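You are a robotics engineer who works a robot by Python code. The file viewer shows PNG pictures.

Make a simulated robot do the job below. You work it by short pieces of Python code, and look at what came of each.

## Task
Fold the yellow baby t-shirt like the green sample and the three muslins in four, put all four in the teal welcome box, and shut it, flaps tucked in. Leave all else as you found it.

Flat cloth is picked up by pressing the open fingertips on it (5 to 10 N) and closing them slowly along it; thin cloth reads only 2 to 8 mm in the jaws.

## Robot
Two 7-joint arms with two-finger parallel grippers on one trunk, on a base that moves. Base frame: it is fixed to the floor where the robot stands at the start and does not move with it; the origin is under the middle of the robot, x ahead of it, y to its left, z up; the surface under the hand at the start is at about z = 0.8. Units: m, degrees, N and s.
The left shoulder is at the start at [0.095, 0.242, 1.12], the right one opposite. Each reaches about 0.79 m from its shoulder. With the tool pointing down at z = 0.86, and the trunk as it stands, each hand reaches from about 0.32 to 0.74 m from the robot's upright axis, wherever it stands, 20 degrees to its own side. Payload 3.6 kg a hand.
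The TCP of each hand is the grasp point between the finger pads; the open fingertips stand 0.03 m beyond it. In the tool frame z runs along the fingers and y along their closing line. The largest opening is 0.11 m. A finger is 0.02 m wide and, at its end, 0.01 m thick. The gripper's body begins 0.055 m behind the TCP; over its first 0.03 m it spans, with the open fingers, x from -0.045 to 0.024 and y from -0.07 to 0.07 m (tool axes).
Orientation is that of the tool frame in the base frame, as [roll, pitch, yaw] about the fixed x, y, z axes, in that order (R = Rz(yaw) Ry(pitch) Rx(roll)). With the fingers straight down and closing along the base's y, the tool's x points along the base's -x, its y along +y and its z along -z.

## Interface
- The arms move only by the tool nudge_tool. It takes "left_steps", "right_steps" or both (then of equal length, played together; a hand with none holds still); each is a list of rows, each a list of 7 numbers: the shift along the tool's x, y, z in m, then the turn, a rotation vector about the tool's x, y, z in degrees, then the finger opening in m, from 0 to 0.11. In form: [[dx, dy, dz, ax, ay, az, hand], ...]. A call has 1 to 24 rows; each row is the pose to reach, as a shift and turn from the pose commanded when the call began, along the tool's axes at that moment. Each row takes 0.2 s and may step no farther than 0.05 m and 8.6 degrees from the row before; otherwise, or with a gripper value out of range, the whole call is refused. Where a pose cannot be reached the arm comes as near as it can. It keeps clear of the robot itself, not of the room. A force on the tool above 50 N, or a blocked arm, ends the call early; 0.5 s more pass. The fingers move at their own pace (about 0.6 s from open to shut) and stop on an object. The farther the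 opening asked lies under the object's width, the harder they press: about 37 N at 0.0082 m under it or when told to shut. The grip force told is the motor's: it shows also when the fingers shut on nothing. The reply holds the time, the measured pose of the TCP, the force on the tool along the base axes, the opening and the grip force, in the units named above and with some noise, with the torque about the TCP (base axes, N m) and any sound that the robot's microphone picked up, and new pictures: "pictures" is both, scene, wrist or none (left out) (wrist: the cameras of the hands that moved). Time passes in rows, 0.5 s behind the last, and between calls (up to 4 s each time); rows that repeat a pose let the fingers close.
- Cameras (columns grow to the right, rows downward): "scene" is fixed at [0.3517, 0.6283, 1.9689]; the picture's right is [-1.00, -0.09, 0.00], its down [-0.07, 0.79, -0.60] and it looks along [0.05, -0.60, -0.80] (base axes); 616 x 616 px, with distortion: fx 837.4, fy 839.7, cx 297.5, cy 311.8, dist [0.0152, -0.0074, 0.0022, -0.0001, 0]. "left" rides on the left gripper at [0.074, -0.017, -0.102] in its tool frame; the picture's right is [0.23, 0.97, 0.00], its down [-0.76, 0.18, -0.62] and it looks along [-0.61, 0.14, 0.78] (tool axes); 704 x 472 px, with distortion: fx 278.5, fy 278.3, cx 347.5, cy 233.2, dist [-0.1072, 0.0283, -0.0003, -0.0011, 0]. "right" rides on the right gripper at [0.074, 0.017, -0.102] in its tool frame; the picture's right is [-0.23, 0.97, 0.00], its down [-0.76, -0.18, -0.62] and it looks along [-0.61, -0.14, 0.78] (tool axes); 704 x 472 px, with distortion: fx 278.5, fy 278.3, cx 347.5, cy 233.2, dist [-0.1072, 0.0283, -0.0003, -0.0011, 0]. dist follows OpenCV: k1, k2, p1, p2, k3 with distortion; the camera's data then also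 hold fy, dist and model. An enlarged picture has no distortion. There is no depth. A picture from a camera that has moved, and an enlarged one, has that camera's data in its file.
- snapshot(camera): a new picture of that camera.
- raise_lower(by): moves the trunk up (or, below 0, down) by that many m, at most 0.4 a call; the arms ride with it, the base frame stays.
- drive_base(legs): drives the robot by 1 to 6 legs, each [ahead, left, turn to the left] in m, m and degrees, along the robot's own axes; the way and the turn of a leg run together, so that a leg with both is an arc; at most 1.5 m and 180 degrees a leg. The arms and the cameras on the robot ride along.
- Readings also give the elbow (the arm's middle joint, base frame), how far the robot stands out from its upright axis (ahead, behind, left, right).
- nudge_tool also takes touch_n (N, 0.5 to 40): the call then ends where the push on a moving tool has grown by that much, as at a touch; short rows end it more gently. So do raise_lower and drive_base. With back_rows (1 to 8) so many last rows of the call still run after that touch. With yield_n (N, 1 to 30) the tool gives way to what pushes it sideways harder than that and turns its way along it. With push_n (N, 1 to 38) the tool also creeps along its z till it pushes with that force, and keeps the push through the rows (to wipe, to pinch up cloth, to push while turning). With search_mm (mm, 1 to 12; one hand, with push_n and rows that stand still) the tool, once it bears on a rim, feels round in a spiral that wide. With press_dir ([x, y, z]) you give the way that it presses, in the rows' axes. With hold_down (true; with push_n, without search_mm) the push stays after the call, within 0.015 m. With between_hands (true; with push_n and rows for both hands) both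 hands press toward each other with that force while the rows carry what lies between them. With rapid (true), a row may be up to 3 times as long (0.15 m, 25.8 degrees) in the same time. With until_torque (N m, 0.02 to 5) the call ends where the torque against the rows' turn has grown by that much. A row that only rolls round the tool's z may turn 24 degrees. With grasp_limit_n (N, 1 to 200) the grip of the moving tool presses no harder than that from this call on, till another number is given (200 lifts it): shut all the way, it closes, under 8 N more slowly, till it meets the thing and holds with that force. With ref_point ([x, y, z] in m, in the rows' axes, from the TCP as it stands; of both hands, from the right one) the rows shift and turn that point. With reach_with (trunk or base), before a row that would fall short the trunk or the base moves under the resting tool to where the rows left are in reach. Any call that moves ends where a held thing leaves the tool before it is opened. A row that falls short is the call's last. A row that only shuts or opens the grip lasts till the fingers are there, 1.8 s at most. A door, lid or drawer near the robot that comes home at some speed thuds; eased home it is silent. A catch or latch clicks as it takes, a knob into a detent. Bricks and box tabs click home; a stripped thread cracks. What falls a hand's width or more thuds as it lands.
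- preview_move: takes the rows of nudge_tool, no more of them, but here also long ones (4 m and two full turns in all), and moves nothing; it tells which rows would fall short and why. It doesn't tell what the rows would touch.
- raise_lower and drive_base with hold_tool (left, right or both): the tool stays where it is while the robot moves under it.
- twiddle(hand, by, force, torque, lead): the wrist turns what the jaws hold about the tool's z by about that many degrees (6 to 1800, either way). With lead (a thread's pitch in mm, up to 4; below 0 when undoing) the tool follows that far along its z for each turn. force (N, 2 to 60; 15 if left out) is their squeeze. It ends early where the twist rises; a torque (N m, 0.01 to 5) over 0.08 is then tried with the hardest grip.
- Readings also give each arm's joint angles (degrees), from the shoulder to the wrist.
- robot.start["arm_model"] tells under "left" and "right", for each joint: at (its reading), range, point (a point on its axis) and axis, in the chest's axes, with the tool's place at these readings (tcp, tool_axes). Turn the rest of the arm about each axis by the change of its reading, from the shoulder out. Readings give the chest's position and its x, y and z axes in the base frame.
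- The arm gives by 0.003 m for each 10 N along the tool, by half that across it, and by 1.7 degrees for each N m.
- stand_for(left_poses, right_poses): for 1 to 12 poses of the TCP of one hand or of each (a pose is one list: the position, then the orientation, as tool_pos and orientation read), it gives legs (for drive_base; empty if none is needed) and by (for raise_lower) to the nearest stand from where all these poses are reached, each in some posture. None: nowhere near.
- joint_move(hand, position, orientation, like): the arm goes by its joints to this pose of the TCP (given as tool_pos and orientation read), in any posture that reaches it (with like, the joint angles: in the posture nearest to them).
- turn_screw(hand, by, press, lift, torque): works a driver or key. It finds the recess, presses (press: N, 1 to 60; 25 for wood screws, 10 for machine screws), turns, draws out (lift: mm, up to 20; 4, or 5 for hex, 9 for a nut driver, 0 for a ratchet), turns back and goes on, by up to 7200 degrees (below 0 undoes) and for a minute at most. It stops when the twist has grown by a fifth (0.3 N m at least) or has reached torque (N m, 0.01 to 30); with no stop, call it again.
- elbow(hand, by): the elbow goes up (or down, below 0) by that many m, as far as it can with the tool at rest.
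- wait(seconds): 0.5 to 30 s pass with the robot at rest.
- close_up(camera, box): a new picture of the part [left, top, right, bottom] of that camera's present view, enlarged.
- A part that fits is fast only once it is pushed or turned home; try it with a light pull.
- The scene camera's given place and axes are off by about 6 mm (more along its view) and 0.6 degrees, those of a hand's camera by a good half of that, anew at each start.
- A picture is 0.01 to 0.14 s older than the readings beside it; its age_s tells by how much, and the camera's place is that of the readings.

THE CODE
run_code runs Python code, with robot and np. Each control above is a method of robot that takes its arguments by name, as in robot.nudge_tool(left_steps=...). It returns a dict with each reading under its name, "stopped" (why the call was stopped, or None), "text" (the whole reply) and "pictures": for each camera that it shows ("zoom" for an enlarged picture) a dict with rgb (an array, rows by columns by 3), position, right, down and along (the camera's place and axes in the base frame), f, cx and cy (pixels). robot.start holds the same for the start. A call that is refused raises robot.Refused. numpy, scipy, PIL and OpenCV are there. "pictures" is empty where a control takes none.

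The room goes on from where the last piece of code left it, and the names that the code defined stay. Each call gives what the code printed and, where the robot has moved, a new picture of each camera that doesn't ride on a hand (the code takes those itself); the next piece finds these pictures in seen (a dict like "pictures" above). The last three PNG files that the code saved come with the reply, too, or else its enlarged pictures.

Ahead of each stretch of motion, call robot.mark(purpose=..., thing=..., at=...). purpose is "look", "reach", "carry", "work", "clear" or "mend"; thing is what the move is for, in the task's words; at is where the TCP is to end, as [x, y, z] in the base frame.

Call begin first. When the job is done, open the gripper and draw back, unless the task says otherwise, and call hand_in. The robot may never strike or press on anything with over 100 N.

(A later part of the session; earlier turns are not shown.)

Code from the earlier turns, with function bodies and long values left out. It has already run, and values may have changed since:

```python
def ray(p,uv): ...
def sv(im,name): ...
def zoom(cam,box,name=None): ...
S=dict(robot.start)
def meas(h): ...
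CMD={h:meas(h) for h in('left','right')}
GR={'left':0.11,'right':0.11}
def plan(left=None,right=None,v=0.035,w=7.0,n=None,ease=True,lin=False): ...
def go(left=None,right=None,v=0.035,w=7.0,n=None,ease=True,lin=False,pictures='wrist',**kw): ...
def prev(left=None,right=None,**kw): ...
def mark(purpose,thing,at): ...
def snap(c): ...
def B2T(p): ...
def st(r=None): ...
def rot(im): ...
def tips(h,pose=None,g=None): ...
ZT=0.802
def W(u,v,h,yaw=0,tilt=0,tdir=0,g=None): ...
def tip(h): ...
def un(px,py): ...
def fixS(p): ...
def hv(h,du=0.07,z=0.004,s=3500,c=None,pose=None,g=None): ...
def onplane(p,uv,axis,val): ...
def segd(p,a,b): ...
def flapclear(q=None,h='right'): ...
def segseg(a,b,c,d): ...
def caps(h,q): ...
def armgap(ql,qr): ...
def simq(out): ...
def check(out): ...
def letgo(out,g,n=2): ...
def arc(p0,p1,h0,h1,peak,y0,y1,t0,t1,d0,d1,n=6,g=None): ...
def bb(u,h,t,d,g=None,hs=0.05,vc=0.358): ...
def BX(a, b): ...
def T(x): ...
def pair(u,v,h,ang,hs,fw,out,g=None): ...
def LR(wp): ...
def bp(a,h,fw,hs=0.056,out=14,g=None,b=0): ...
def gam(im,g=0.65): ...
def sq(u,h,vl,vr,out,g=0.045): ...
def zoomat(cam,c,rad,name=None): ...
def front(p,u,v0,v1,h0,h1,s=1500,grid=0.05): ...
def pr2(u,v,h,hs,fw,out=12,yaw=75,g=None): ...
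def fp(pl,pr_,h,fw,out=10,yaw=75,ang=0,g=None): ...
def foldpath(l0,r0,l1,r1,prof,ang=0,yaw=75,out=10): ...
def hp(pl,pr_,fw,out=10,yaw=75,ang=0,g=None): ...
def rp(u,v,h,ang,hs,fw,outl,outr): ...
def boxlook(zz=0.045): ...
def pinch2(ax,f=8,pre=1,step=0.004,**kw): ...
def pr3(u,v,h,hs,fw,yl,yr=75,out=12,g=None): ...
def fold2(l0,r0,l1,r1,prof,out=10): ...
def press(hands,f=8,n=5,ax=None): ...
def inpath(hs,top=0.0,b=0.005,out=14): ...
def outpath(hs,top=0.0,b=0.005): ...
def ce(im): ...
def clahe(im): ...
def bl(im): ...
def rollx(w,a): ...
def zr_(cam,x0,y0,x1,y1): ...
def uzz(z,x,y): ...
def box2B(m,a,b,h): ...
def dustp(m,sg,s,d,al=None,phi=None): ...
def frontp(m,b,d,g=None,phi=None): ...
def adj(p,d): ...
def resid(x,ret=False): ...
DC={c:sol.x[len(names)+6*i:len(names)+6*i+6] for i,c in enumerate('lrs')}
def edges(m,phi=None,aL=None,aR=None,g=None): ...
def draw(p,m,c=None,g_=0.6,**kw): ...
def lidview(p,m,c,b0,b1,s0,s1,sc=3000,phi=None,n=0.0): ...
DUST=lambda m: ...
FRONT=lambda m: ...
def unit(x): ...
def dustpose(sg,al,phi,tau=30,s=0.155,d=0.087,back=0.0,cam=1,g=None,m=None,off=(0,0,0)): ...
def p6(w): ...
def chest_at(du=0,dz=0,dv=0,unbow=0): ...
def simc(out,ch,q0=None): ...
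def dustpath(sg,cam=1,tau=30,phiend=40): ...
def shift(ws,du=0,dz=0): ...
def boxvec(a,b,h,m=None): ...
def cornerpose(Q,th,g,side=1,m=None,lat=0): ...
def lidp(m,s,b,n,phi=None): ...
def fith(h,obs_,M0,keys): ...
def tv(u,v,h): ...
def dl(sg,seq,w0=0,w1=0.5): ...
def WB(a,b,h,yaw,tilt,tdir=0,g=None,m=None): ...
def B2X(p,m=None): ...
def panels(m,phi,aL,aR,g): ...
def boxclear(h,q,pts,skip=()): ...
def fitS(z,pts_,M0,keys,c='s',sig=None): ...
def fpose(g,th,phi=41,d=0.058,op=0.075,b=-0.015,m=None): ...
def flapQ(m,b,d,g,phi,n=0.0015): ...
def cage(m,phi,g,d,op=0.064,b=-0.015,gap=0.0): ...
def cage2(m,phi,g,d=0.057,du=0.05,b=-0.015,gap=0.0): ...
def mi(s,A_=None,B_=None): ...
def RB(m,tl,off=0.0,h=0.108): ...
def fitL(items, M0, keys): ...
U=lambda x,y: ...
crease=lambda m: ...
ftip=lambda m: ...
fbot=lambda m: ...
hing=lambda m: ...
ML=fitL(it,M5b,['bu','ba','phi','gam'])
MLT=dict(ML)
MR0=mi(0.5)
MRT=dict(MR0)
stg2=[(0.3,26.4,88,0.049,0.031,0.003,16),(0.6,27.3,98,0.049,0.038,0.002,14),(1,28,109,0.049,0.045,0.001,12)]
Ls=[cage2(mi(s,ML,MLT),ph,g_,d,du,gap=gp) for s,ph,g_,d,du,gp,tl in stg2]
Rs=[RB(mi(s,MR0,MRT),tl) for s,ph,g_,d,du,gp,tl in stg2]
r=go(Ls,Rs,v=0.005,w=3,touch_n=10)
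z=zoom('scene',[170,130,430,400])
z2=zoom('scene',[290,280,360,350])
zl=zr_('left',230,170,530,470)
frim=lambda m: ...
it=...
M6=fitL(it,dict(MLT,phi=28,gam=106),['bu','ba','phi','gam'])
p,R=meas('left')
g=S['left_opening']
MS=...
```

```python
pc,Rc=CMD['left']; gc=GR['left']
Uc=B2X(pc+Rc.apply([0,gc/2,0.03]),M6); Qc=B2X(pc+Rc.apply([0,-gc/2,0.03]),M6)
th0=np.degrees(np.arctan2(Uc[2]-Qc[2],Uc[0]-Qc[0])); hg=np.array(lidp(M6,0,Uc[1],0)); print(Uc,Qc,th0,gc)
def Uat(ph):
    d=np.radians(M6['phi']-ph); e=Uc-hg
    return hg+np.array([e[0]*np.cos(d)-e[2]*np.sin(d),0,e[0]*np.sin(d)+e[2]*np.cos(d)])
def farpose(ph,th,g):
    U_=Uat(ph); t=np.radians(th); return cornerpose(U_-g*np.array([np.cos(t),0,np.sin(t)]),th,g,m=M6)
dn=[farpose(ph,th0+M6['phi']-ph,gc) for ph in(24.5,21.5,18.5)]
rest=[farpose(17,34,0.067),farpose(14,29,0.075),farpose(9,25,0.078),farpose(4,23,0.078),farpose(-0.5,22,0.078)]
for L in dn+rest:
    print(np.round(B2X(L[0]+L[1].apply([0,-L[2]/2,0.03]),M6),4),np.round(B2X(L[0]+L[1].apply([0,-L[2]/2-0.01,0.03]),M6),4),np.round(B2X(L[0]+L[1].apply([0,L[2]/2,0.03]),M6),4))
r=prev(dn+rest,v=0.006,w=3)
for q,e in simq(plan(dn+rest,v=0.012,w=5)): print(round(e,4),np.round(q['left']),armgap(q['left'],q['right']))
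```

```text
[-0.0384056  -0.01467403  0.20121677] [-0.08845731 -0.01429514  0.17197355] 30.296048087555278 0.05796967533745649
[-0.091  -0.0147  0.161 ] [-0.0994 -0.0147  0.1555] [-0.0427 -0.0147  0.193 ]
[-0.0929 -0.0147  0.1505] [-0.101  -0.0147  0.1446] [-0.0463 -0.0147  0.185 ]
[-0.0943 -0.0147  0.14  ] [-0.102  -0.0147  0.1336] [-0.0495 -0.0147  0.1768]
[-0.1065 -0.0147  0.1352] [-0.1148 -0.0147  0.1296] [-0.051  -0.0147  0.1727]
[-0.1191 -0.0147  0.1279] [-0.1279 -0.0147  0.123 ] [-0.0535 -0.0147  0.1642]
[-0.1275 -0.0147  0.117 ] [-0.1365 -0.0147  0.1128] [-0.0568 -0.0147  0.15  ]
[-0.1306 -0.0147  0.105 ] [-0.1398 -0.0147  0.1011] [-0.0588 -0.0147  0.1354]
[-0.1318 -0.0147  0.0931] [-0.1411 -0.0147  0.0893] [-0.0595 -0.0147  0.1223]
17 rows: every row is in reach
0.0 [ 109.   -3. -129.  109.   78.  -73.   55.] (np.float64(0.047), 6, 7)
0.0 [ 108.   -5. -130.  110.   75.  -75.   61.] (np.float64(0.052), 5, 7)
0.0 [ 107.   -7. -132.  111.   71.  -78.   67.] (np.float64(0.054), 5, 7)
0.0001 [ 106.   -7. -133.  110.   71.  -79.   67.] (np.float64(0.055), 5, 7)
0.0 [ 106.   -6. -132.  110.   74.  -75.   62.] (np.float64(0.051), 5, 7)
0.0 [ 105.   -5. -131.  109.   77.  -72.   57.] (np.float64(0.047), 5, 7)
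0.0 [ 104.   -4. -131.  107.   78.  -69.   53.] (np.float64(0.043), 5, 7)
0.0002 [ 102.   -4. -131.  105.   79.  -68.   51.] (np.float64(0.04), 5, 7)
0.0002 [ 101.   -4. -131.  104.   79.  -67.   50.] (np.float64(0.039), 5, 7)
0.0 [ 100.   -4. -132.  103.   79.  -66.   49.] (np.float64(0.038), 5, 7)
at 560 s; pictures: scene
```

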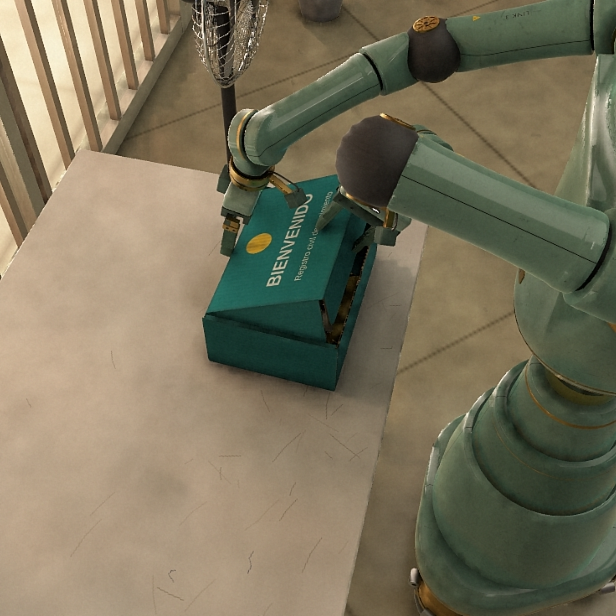

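```python
mark('work','front flap of the welcome box (tuck in)',dn[-1][0])
r=go(left=dn,v=0.007,w=2.5,touch_n=8); st(r)
z=zoom('scene',[170,130,430,400]); sv(z['rgb'],'a.png')
z2=zoom('scene',[290,280,360,350]); sv(gam(z2['rgb'],0.55),'b.png')
zl=zr_('left',230,170,530,470); sv(np.hstack([rot(gam(zl['rgb'],0.55)),rot(draw(zl,M6,None,phi=18.5,aL=89,aR=91,g=107))]),'c.png')
```

```text
["left joints allow a turn about the tool's z of: [250.0, -180.0]"]
left uvz [ 0.383  -0.1872  0.9843] [140.8, -0.1, 78.5] F [-4.6, 1.2, -0.5] open 0.0572 gf 1.2 q [102.6, -4.7, -129.7, 111.4, 70.2, -85.3, 67.7]
right uvz [ 0.5817 -0.2251  0.9416] [179.9, 12.3, 168.3] F [2.9, -1.5, 1.5] open 0.1061 gf 0.0 q [75.3, 2.6, -87.9, 45.0, 90.0, -82.1, 72.0]
t 561.8 base uv [-0.0218 -0.1693] -9.7 chest [ 0.002 -0.168  1.295]
at 562 s; pictures: scene, a.png, b.png, c.png
```

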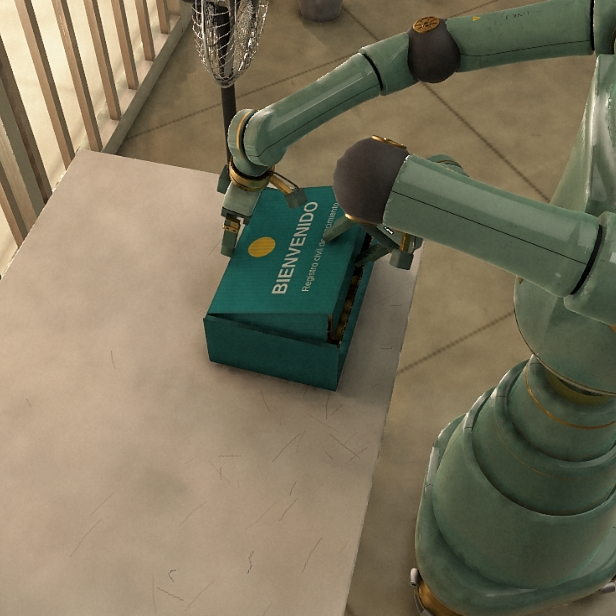

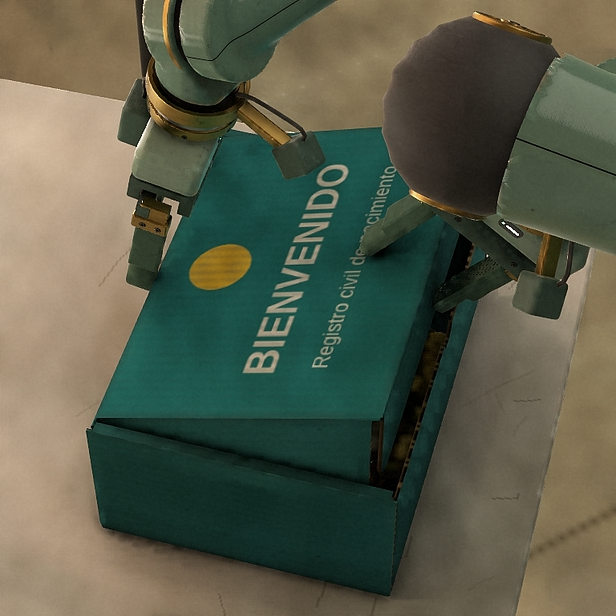

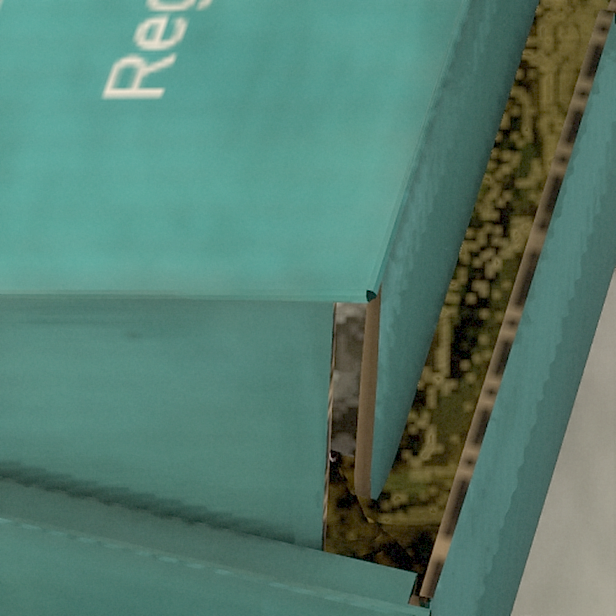

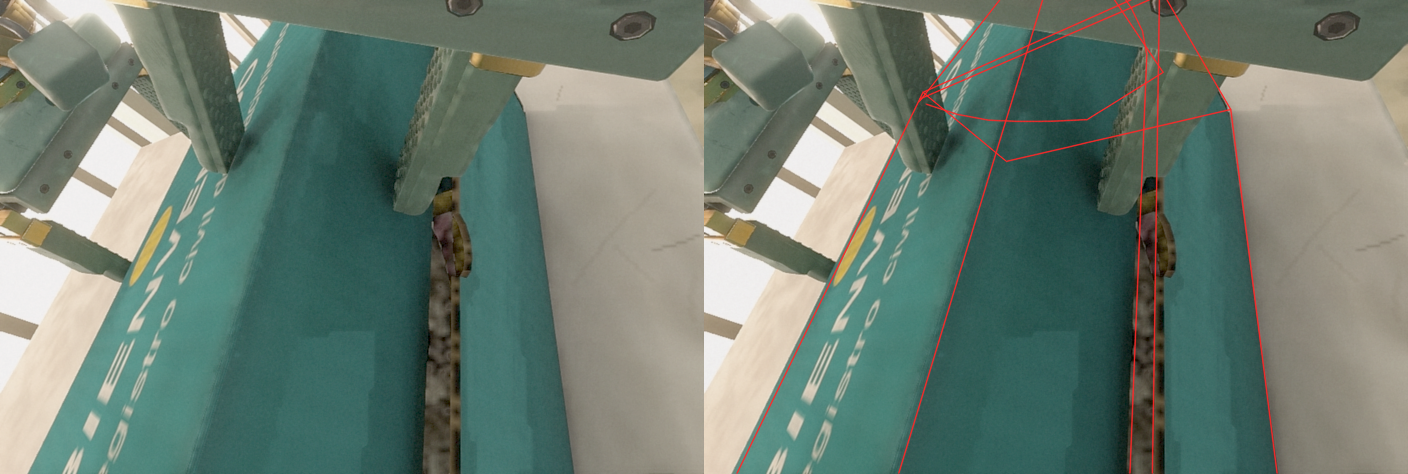

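```python
rest=[farpose(17.6,35,0.068),farpose(15,29,0.076),farpose(9,25,0.078),farpose(4,23,0.078),farpose(0,22,0.078)]
mark('work','lid of the welcome box (press shut)',rest[-1][0])
r=go(left=rest,v=0.007,w=3,touch_n=9); st(r)
p,R=meas('left'); g=S['left_opening']
for sgn in(-1,1): print(np.round(B2X(p+R.apply([0,sgn*g/2,0.03]),M6),4))
z=zoom('scene',[170,130,430,400]); sv(z['rgb'],'a.png')
z2=zoom('scene',[290,300,360,370]); sv(gam(z2['rgb'],0.55),'b.png')
pl=snap('left'); pr=snap('right')
sv(np.hstack([rot(gam(pl['rgb'],0.7)),rot(gam(pr['rgb'],0.7))]),'c.png')
```

```text
["left joints allow a turn about the tool's z of: [220.0, -130.0]"]
left uvz [ 0.3692 -0.1869  0.9395] [157.4, 0.0, 78.6] F [-1.5, 0.9, 0.5] open 0.078 gf 0.1 q [96.8, -1.4, -127.6, 104.0, 77.9, -72.2, 48.8]
right uvz [ 0.5807 -0.2246  0.9406] [179.9, 12.1, 168.7] F [-0.6, -0.4, 0.2] open 0.1061 gf 0.1 q [75.2, 2.5, -88.0, 45.0, 90.2, -82.1, 71.7]
t 564.7 base uv [-0.0219 -0.1692] -9.7 chest [ 0.002 -0.168  1.295]
[-0.1312 -0.0142  0.0948]
[-0.0592 -0.0143  0.1248]
at 565 s; pictures: scene, a.png, b.png, c.png
```

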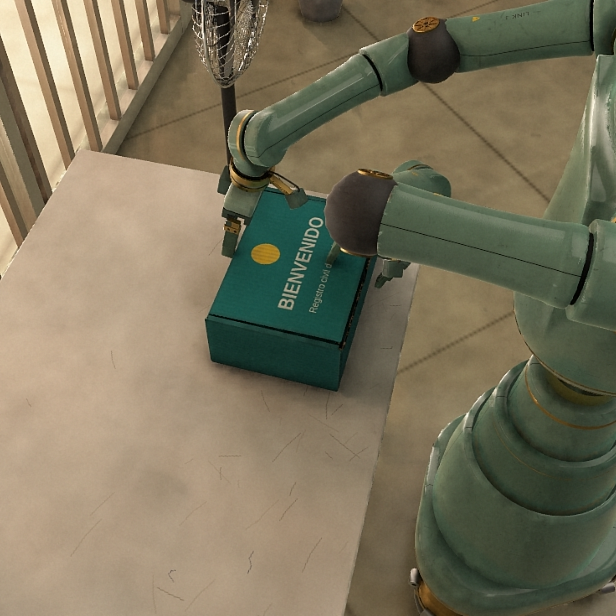

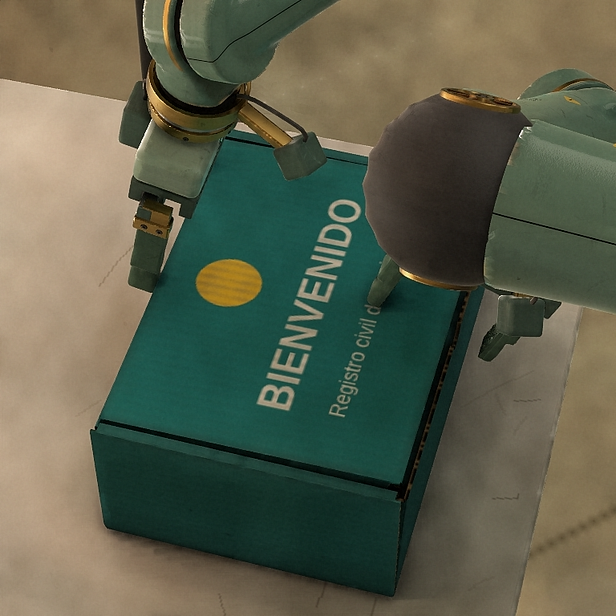

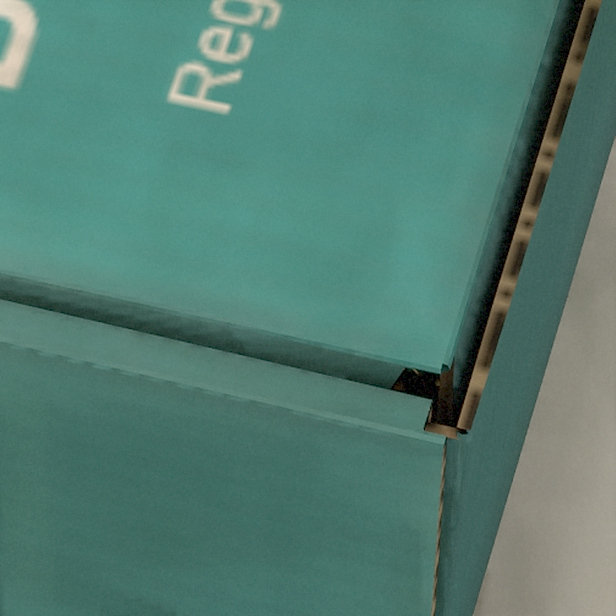

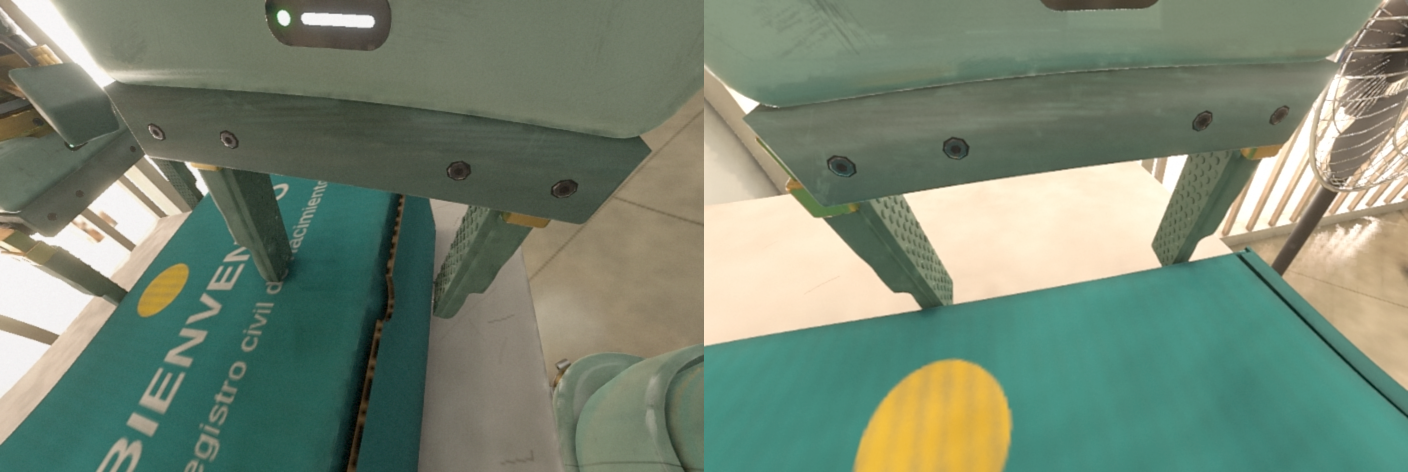

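```python
MS2=fitS(z,[((91,430),lambda m:(m['A'],m['B'],m['H'])),((105,527),lambda m:(m['A'],m['B'],0)),((393,597),lambda m:(-m['A'],m['B'],0)),((399,500),lambda m:(-m['A'],m['B'],m['H']))],dict(MS,phi=0),['bu','bv'])
# align the model on the near corner, then read the lid angle from the lid's corner
MS3=fitS(z2,[((445,437),lambda m:(-m['A'],m['B'],m['H']))],dict(MS2),['bu','bv'])
MS4=fitS(z2,[((443,367),lambda m:lidp(m,m['Ll']-0.0015,m['wl'],-0.0015))],dict(MS3),['phi'])
sv(draw(z2,MS3,'s',phi=0,aL=89,aR=91,g=90),'a.png')
zl=zr_('left',250,180,500,470); sv(rot(gam(zl['rgb'],0.55)),'b.png')
zr2=zr_('right',480,220,703,460); sv(rot(gam(zr2['rgb'],0.6)),'c.png')
```

```text
{'bu': 0.4689, 'bv': -0.1747} [2.2 0.4 2.2 1.1]
{'bu': 0.4685, 'bv': -0.1745} [0.]
{'phi': 0.3807} [2.4]
at 565 s; pictures: a.png, b.png, c.png
```

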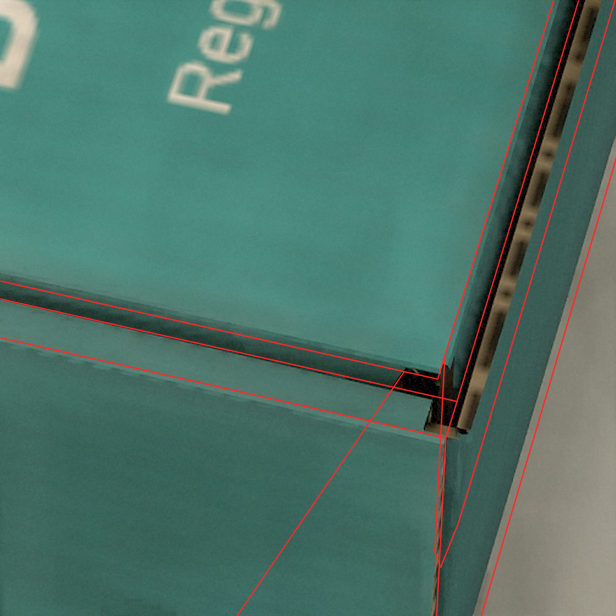

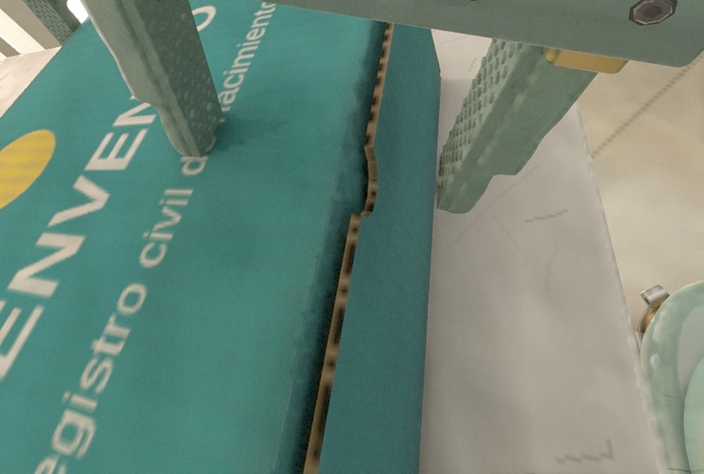

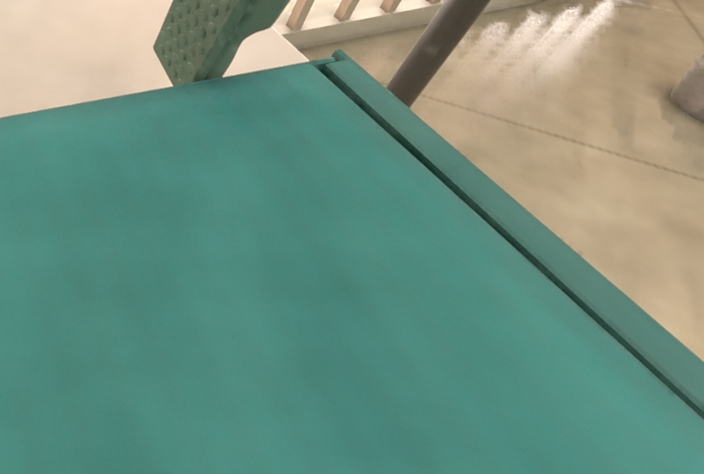

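```python
q=adj(seen['scene'],DC['s'])
def hit(uv,z):
    d=ray(q,uv)[0]; t=(z-q['position'][2])/d[2]; return np.round(B2T(q['position']+t*d),3)
print('table corner',hit((80,150),ZT),'edge',hit((200,168),ZT))
for z_ in(0.9,1.1,1.3): print('fan',z_,hit((230,30),z_),hit((228,85),z_))
pL,RL=CMD['left']; pR,RR=CMD['right']
Lp=(pL+[0,0,-0.0025],RL,GR['left'])
L1=(pL+np.array([0,0,0.055])+boxvec(0.0,0.008,0,M6),RL,GR['left'])
L2=W(0.39,-0.08,0.22,-75,18,0,0.078); L3=W(0.39,0.06,0.25,-60,12,0,0.078)
R1=(pR+np.array([0,0,0.045])+boxvec(0.006,0,0,M6),RR,GR['right'])
R2=W(0.54,-0.29,0.22,0,12,0,0.105); R3=W(0.43,-0.38,0.26,0,10,0,0.105)
print(np.round(tip('left'),3),np.round(tip('right'),3))
out=plan([L1,L2,L3],[R1,R2,R3],v=0.035,w=6)
for q_,e in simq(out): print(round(e,4),np.round(q_['left']),np.round(q_['right']),armgap(q_['left'],q_['right']))
r=prev([L1,L2,L3],[R1,R2,R3],v=0.035,w=6)
```

```text
table corner [ 1.    -0.461  0.802] edge [ 0.743 -0.466  0.802]
fan 0.9 [ 0.768 -0.787  0.9  ] [ 0.72 -0.61  0.9 ]
fan 1.1 [ 0.671 -0.514  1.1  ] [ 0.631 -0.37   1.1  ]
fan 1.3 [ 0.574 -0.24   1.3  ] [ 0.543 -0.129  1.3  ]
[ 0.381 -0.187  0.11 ] [ 0.587 -0.225  0.109]
0.0 [  99.   -1. -126.  106.   81.  -72.   48.] [ 76.   2. -87.  45.  92. -84.  71.] (np.float64(0.04), 5, 7)
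0.0 [ 104.    1. -124.  109.   85.  -73.   47.] [ 79.   4. -87.  48.  94. -87.  74.] (np.float64(0.043), 5, 7)
0.0 [ 107.    4. -123.  112.   88.  -74.   48.] [ 81.   7. -86.  54.  96. -91.  77.] (np.float64(0.041), 5, 7)
0.0001 [ 110.   10. -123.  116.   90.  -73.   49.] [ 82.  13. -86.  64.  98. -94.  81.] (np.float64(0.055), 5, 7)
0.0 [ 112.   17. -124.  120.   91.  -72.   49.] [ 84.  20. -86.  75. 100. -97.  85.] (np.float64(0.084), 8, 7)
0.0 [ 115.   23. -125.  122.   93.  -72.   49.] [ 85.  26. -86.  83. 102. -99.  88.] (np.float64(0.116), 8, 7)
0.0 [ 117.   29. -126.  124.   95.  -71.   46.] [  86.   31.  -87.   90.  104. -101.   91.] (np.float64(0.156), 8, 7)
0.0 [ 119.   35. -127.  126.   97.  -71.   44.] [  87.   36.  -87.   97.  107. -102.   93.] (np.float64(0.187), 8, 5)
0.0 [ 121.   41. -128.  126.   99.  -71.   40.] [  88.   41.  -87.  105.  109. -103.   96.] (np.float64(0.224), 8, 5)
0.0 [ 122.   47. -130.  127.  102.  -72.   37.] [  89.   47.  -87.  112.  110. -104.   97.] (np.float64(0.27), 8, 5)
0.0 [ 123.   49. -131.  126.  103.  -72.   35.] [  89.   49.  -87.  115.  111. -104.   98.] (np.float64(0.292), 8, 5)
11 rows: every row is in reach
at 565 s; pictures: scene
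```

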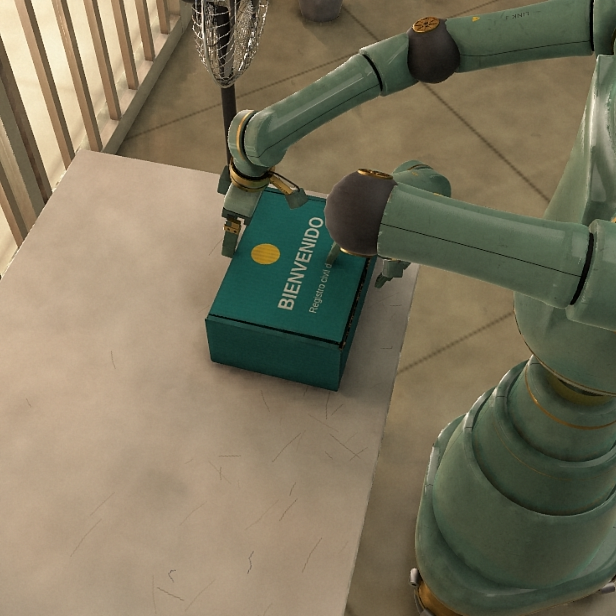

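```python
mark('work','lid of the welcome box (press home)',Lp[0])
r=go(left=[Lp],n=2,pictures='none',touch_n=6); st(r)
mark('clear','welcome box',L1[0])
r=go([L1],[R1],v=0.018,w=5); st(r)
z=zoom('scene',[170,130,430,400]); sv(z['rgb'],'a.png')
z2=zoom('scene',[290,300,360,370]); sv(gam(z2['rgb'],0.55),'b.png')
pl=snap('left'); pr=snap('right')
sv(np.hstack([rot(gam(pl['rgb'],0.7)),rot(gam(pr['rgb'],0.7))]),'c.png')
```

```text
["left joints allow a turn about the tool's z of: [220.0, -130.0]"]
left uvz [ 0.3696 -0.1869  0.9377] [157.6, 0.1, 78.6] F [-1.9, 0.8, 1.8] open 0.078 gf 0.1 q [96.5, -1.3, -127.6, 103.7, 77.8, -72.0, 48.4]
right uvz [ 0.5807 -0.2247  0.9406] [179.9, 12.1, 168.7] F [-0.5, -0.2, -0.1] open 0.1061 gf 0.0 q [75.2, 2.5, -88.0, 45.0, 90.2, -82.1, 71.7]
t 565.5 base uv [-0.0218 -0.1693] -9.7 chest [ 0.002 -0.168  1.295]
["left joints allow a turn about the tool's z of: [220.0, -120.0]", "right joints allow a turn about the tool's z of: [100.0, -240.0]"]
left uvz [ 0.37   -0.1782  0.9944] [157.9, 0.2, 78.6] F [-0.8, 0.0, -1.2] open 0.078 gf 0.1 q [104.6, 2.1, -123.9, 110.4, 85.0, -73.7, 47.0]
right uvz [ 0.5853 -0.2249  0.9856] [179.9, 12.2, 168.8] F [-0.5, -0.1, -0.1] open 0.1061 gf 0.1 q [79.0, 4.5, -86.0, 49.7, 93.6, -88.5, 75.1]
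t 567.5 base uv [-0.0218 -0.1693] -9.7 chest [ 0.003 -0.168  1.295]
at 568 s; pictures: scene, a.png, b.png, c.png
```

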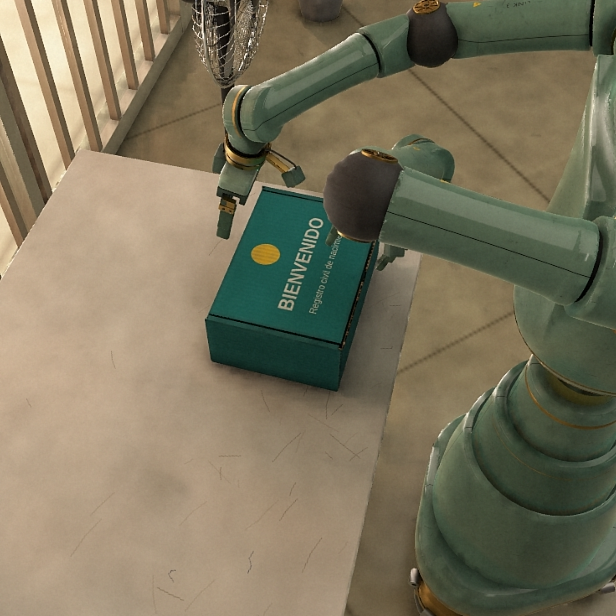

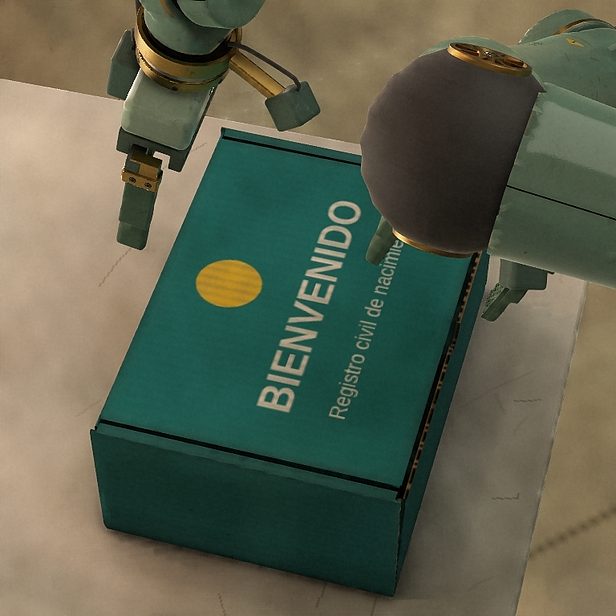

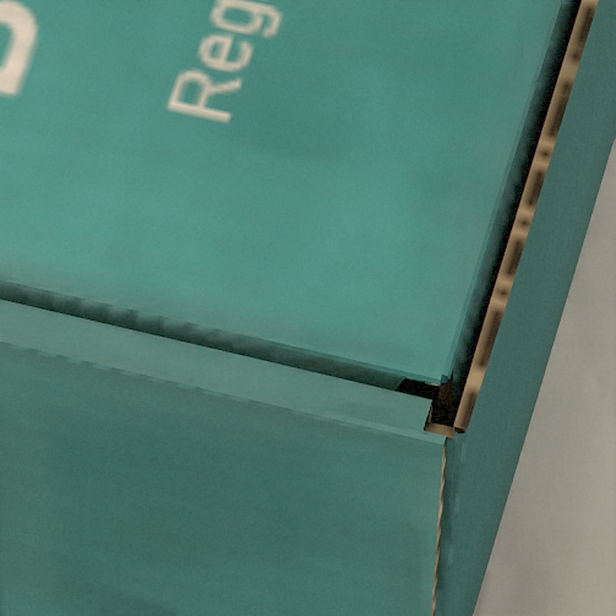

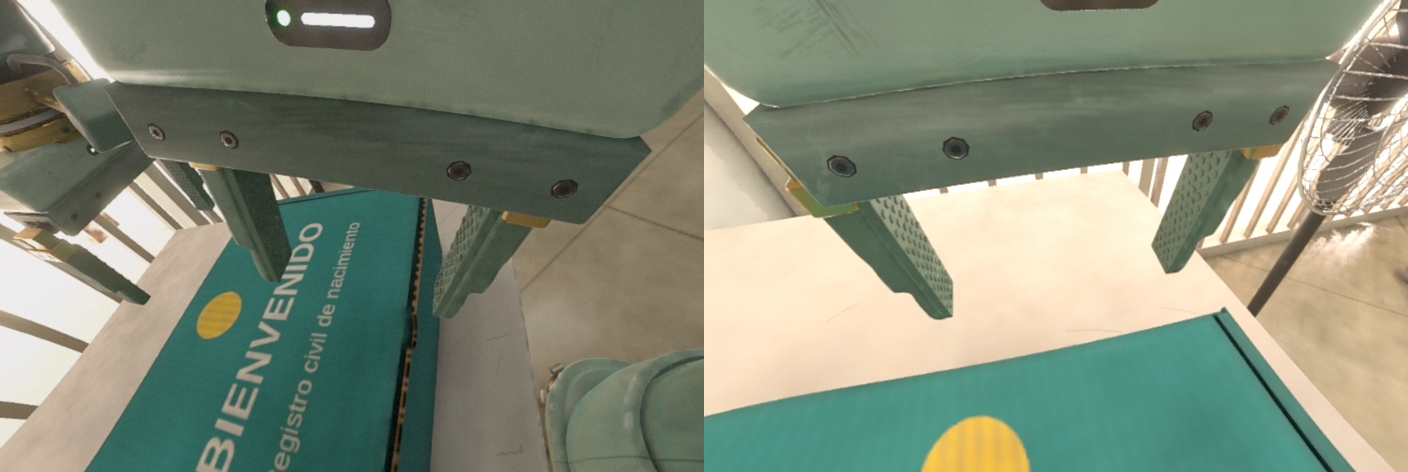

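```python
mark('clear','welcome box',L3[0])
r=go([L2,L3],[R2,R3],v=0.035,w=6); st(r)
z=zoom('scene',[150,150,420,420]); sv(z['rgb'],'a.png')
z2=zoom('scene',[290,300,360,370]); z3=zoom('scene',[335,175,405,245]); sv(np.hstack([gam(z2['rgb'],0.55),gam(z3['rgb'],0.55)]),'b.png')
pl=snap('left'); pr=snap('right')
sv(np.hstack([rot(gam(pl['rgb'],0.8)),rot(gam(pr['rgb'],0.8))]),'c.png')
```

```text
["left joints allow a turn about the tool's z of: [210.0, -140.0]", "right joints allow a turn about the tool's z of: [80.0, -280.0]"]
left uvz [0.3841 0.0607 1.0815] [169.5, 6.2, 110.0] F [-0.7, 0.0, -0.6] open 0.078 gf 0.1 q [117.6, 52.5, -123.6, 126.7, 102.9, -78.2, 36.3]
right uvz [ 0.4242 -0.3805  1.0921] [179.8, 10.3, 170.6] F [-0.3, 0.1, -0.3] open 0.1061 gf 0.1 q [90.1, 50.0, -88.3, 115.6, 110.3, -103.2, 98.0]
t 569.8 base uv [-0.0219 -0.1692] -9.7 chest [ 0.003 -0.168  1.296]
at 570 s; pictures: scene, a.png, b.png, c.png
```

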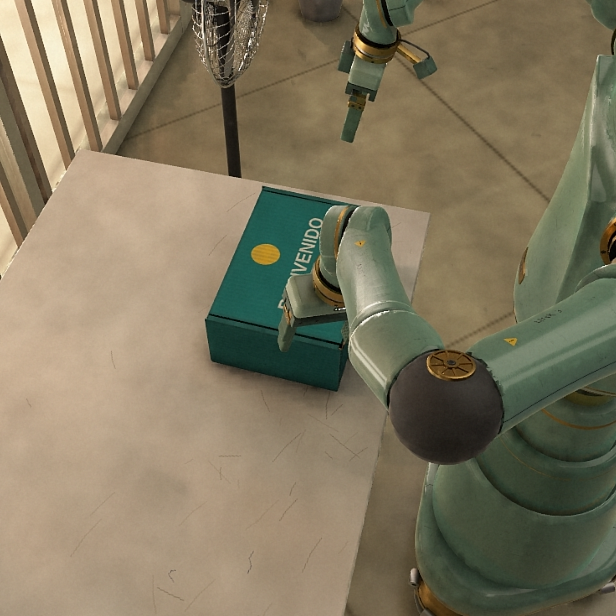

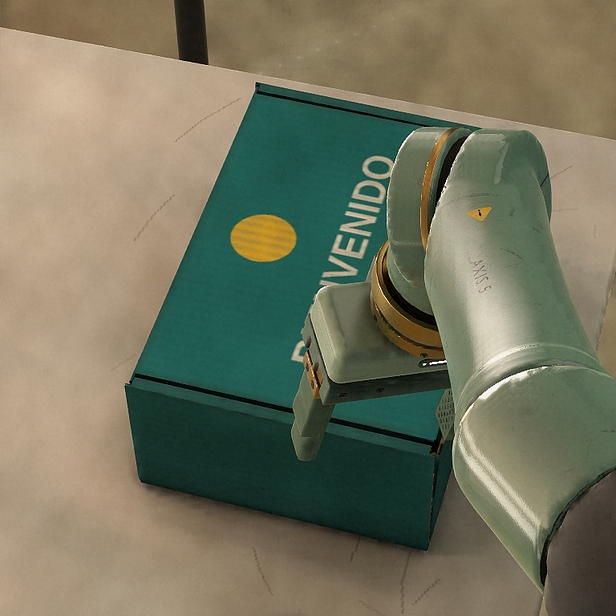

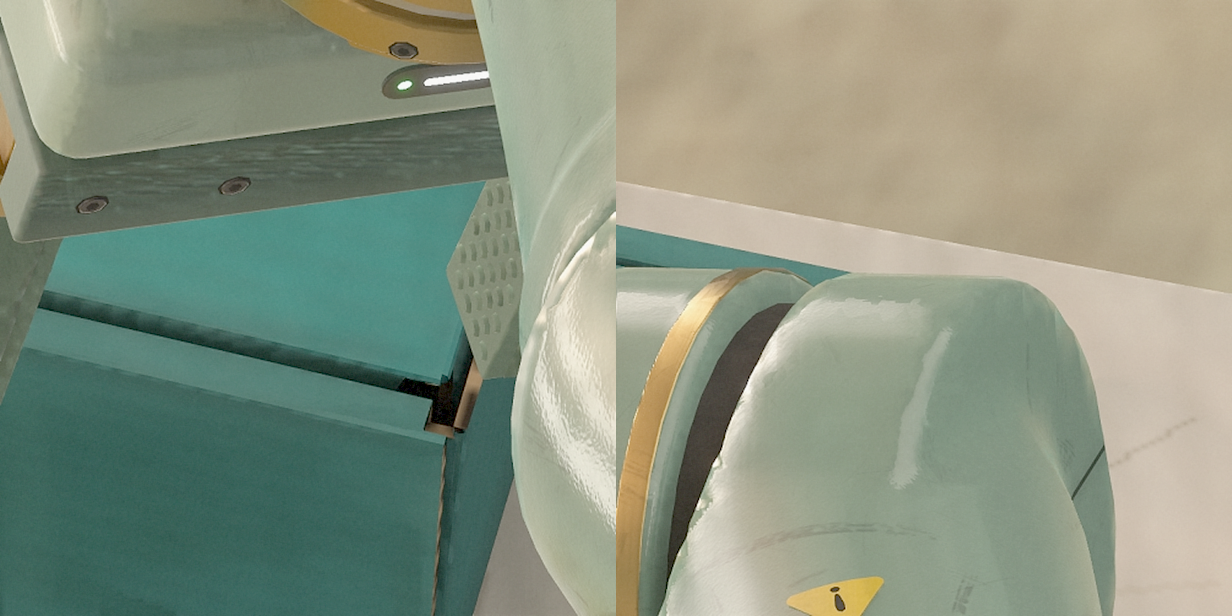

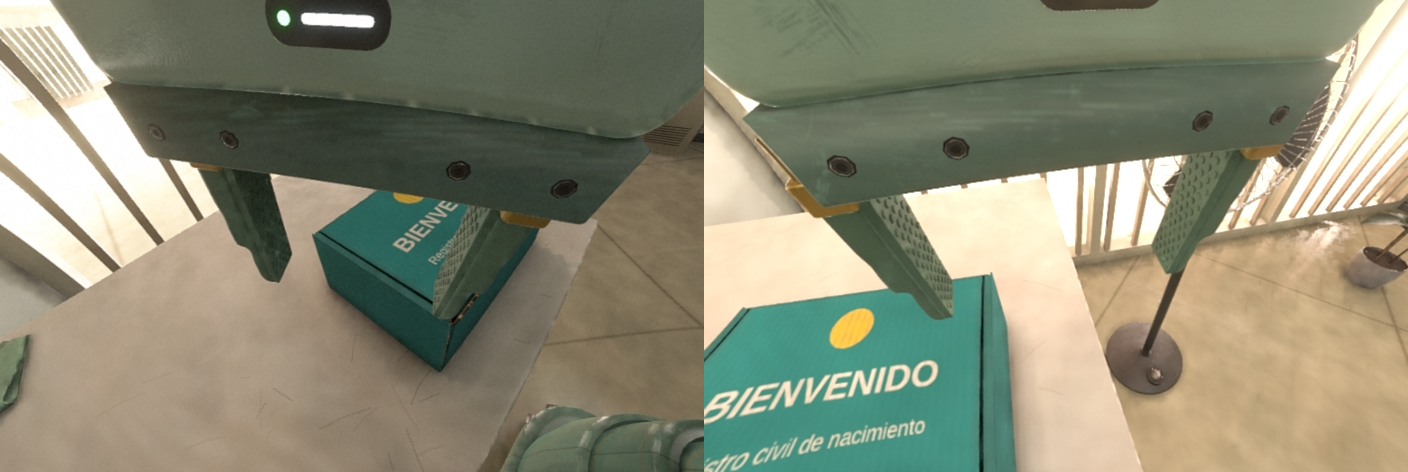

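Request:
hand_in()

```text
Handed in.
```

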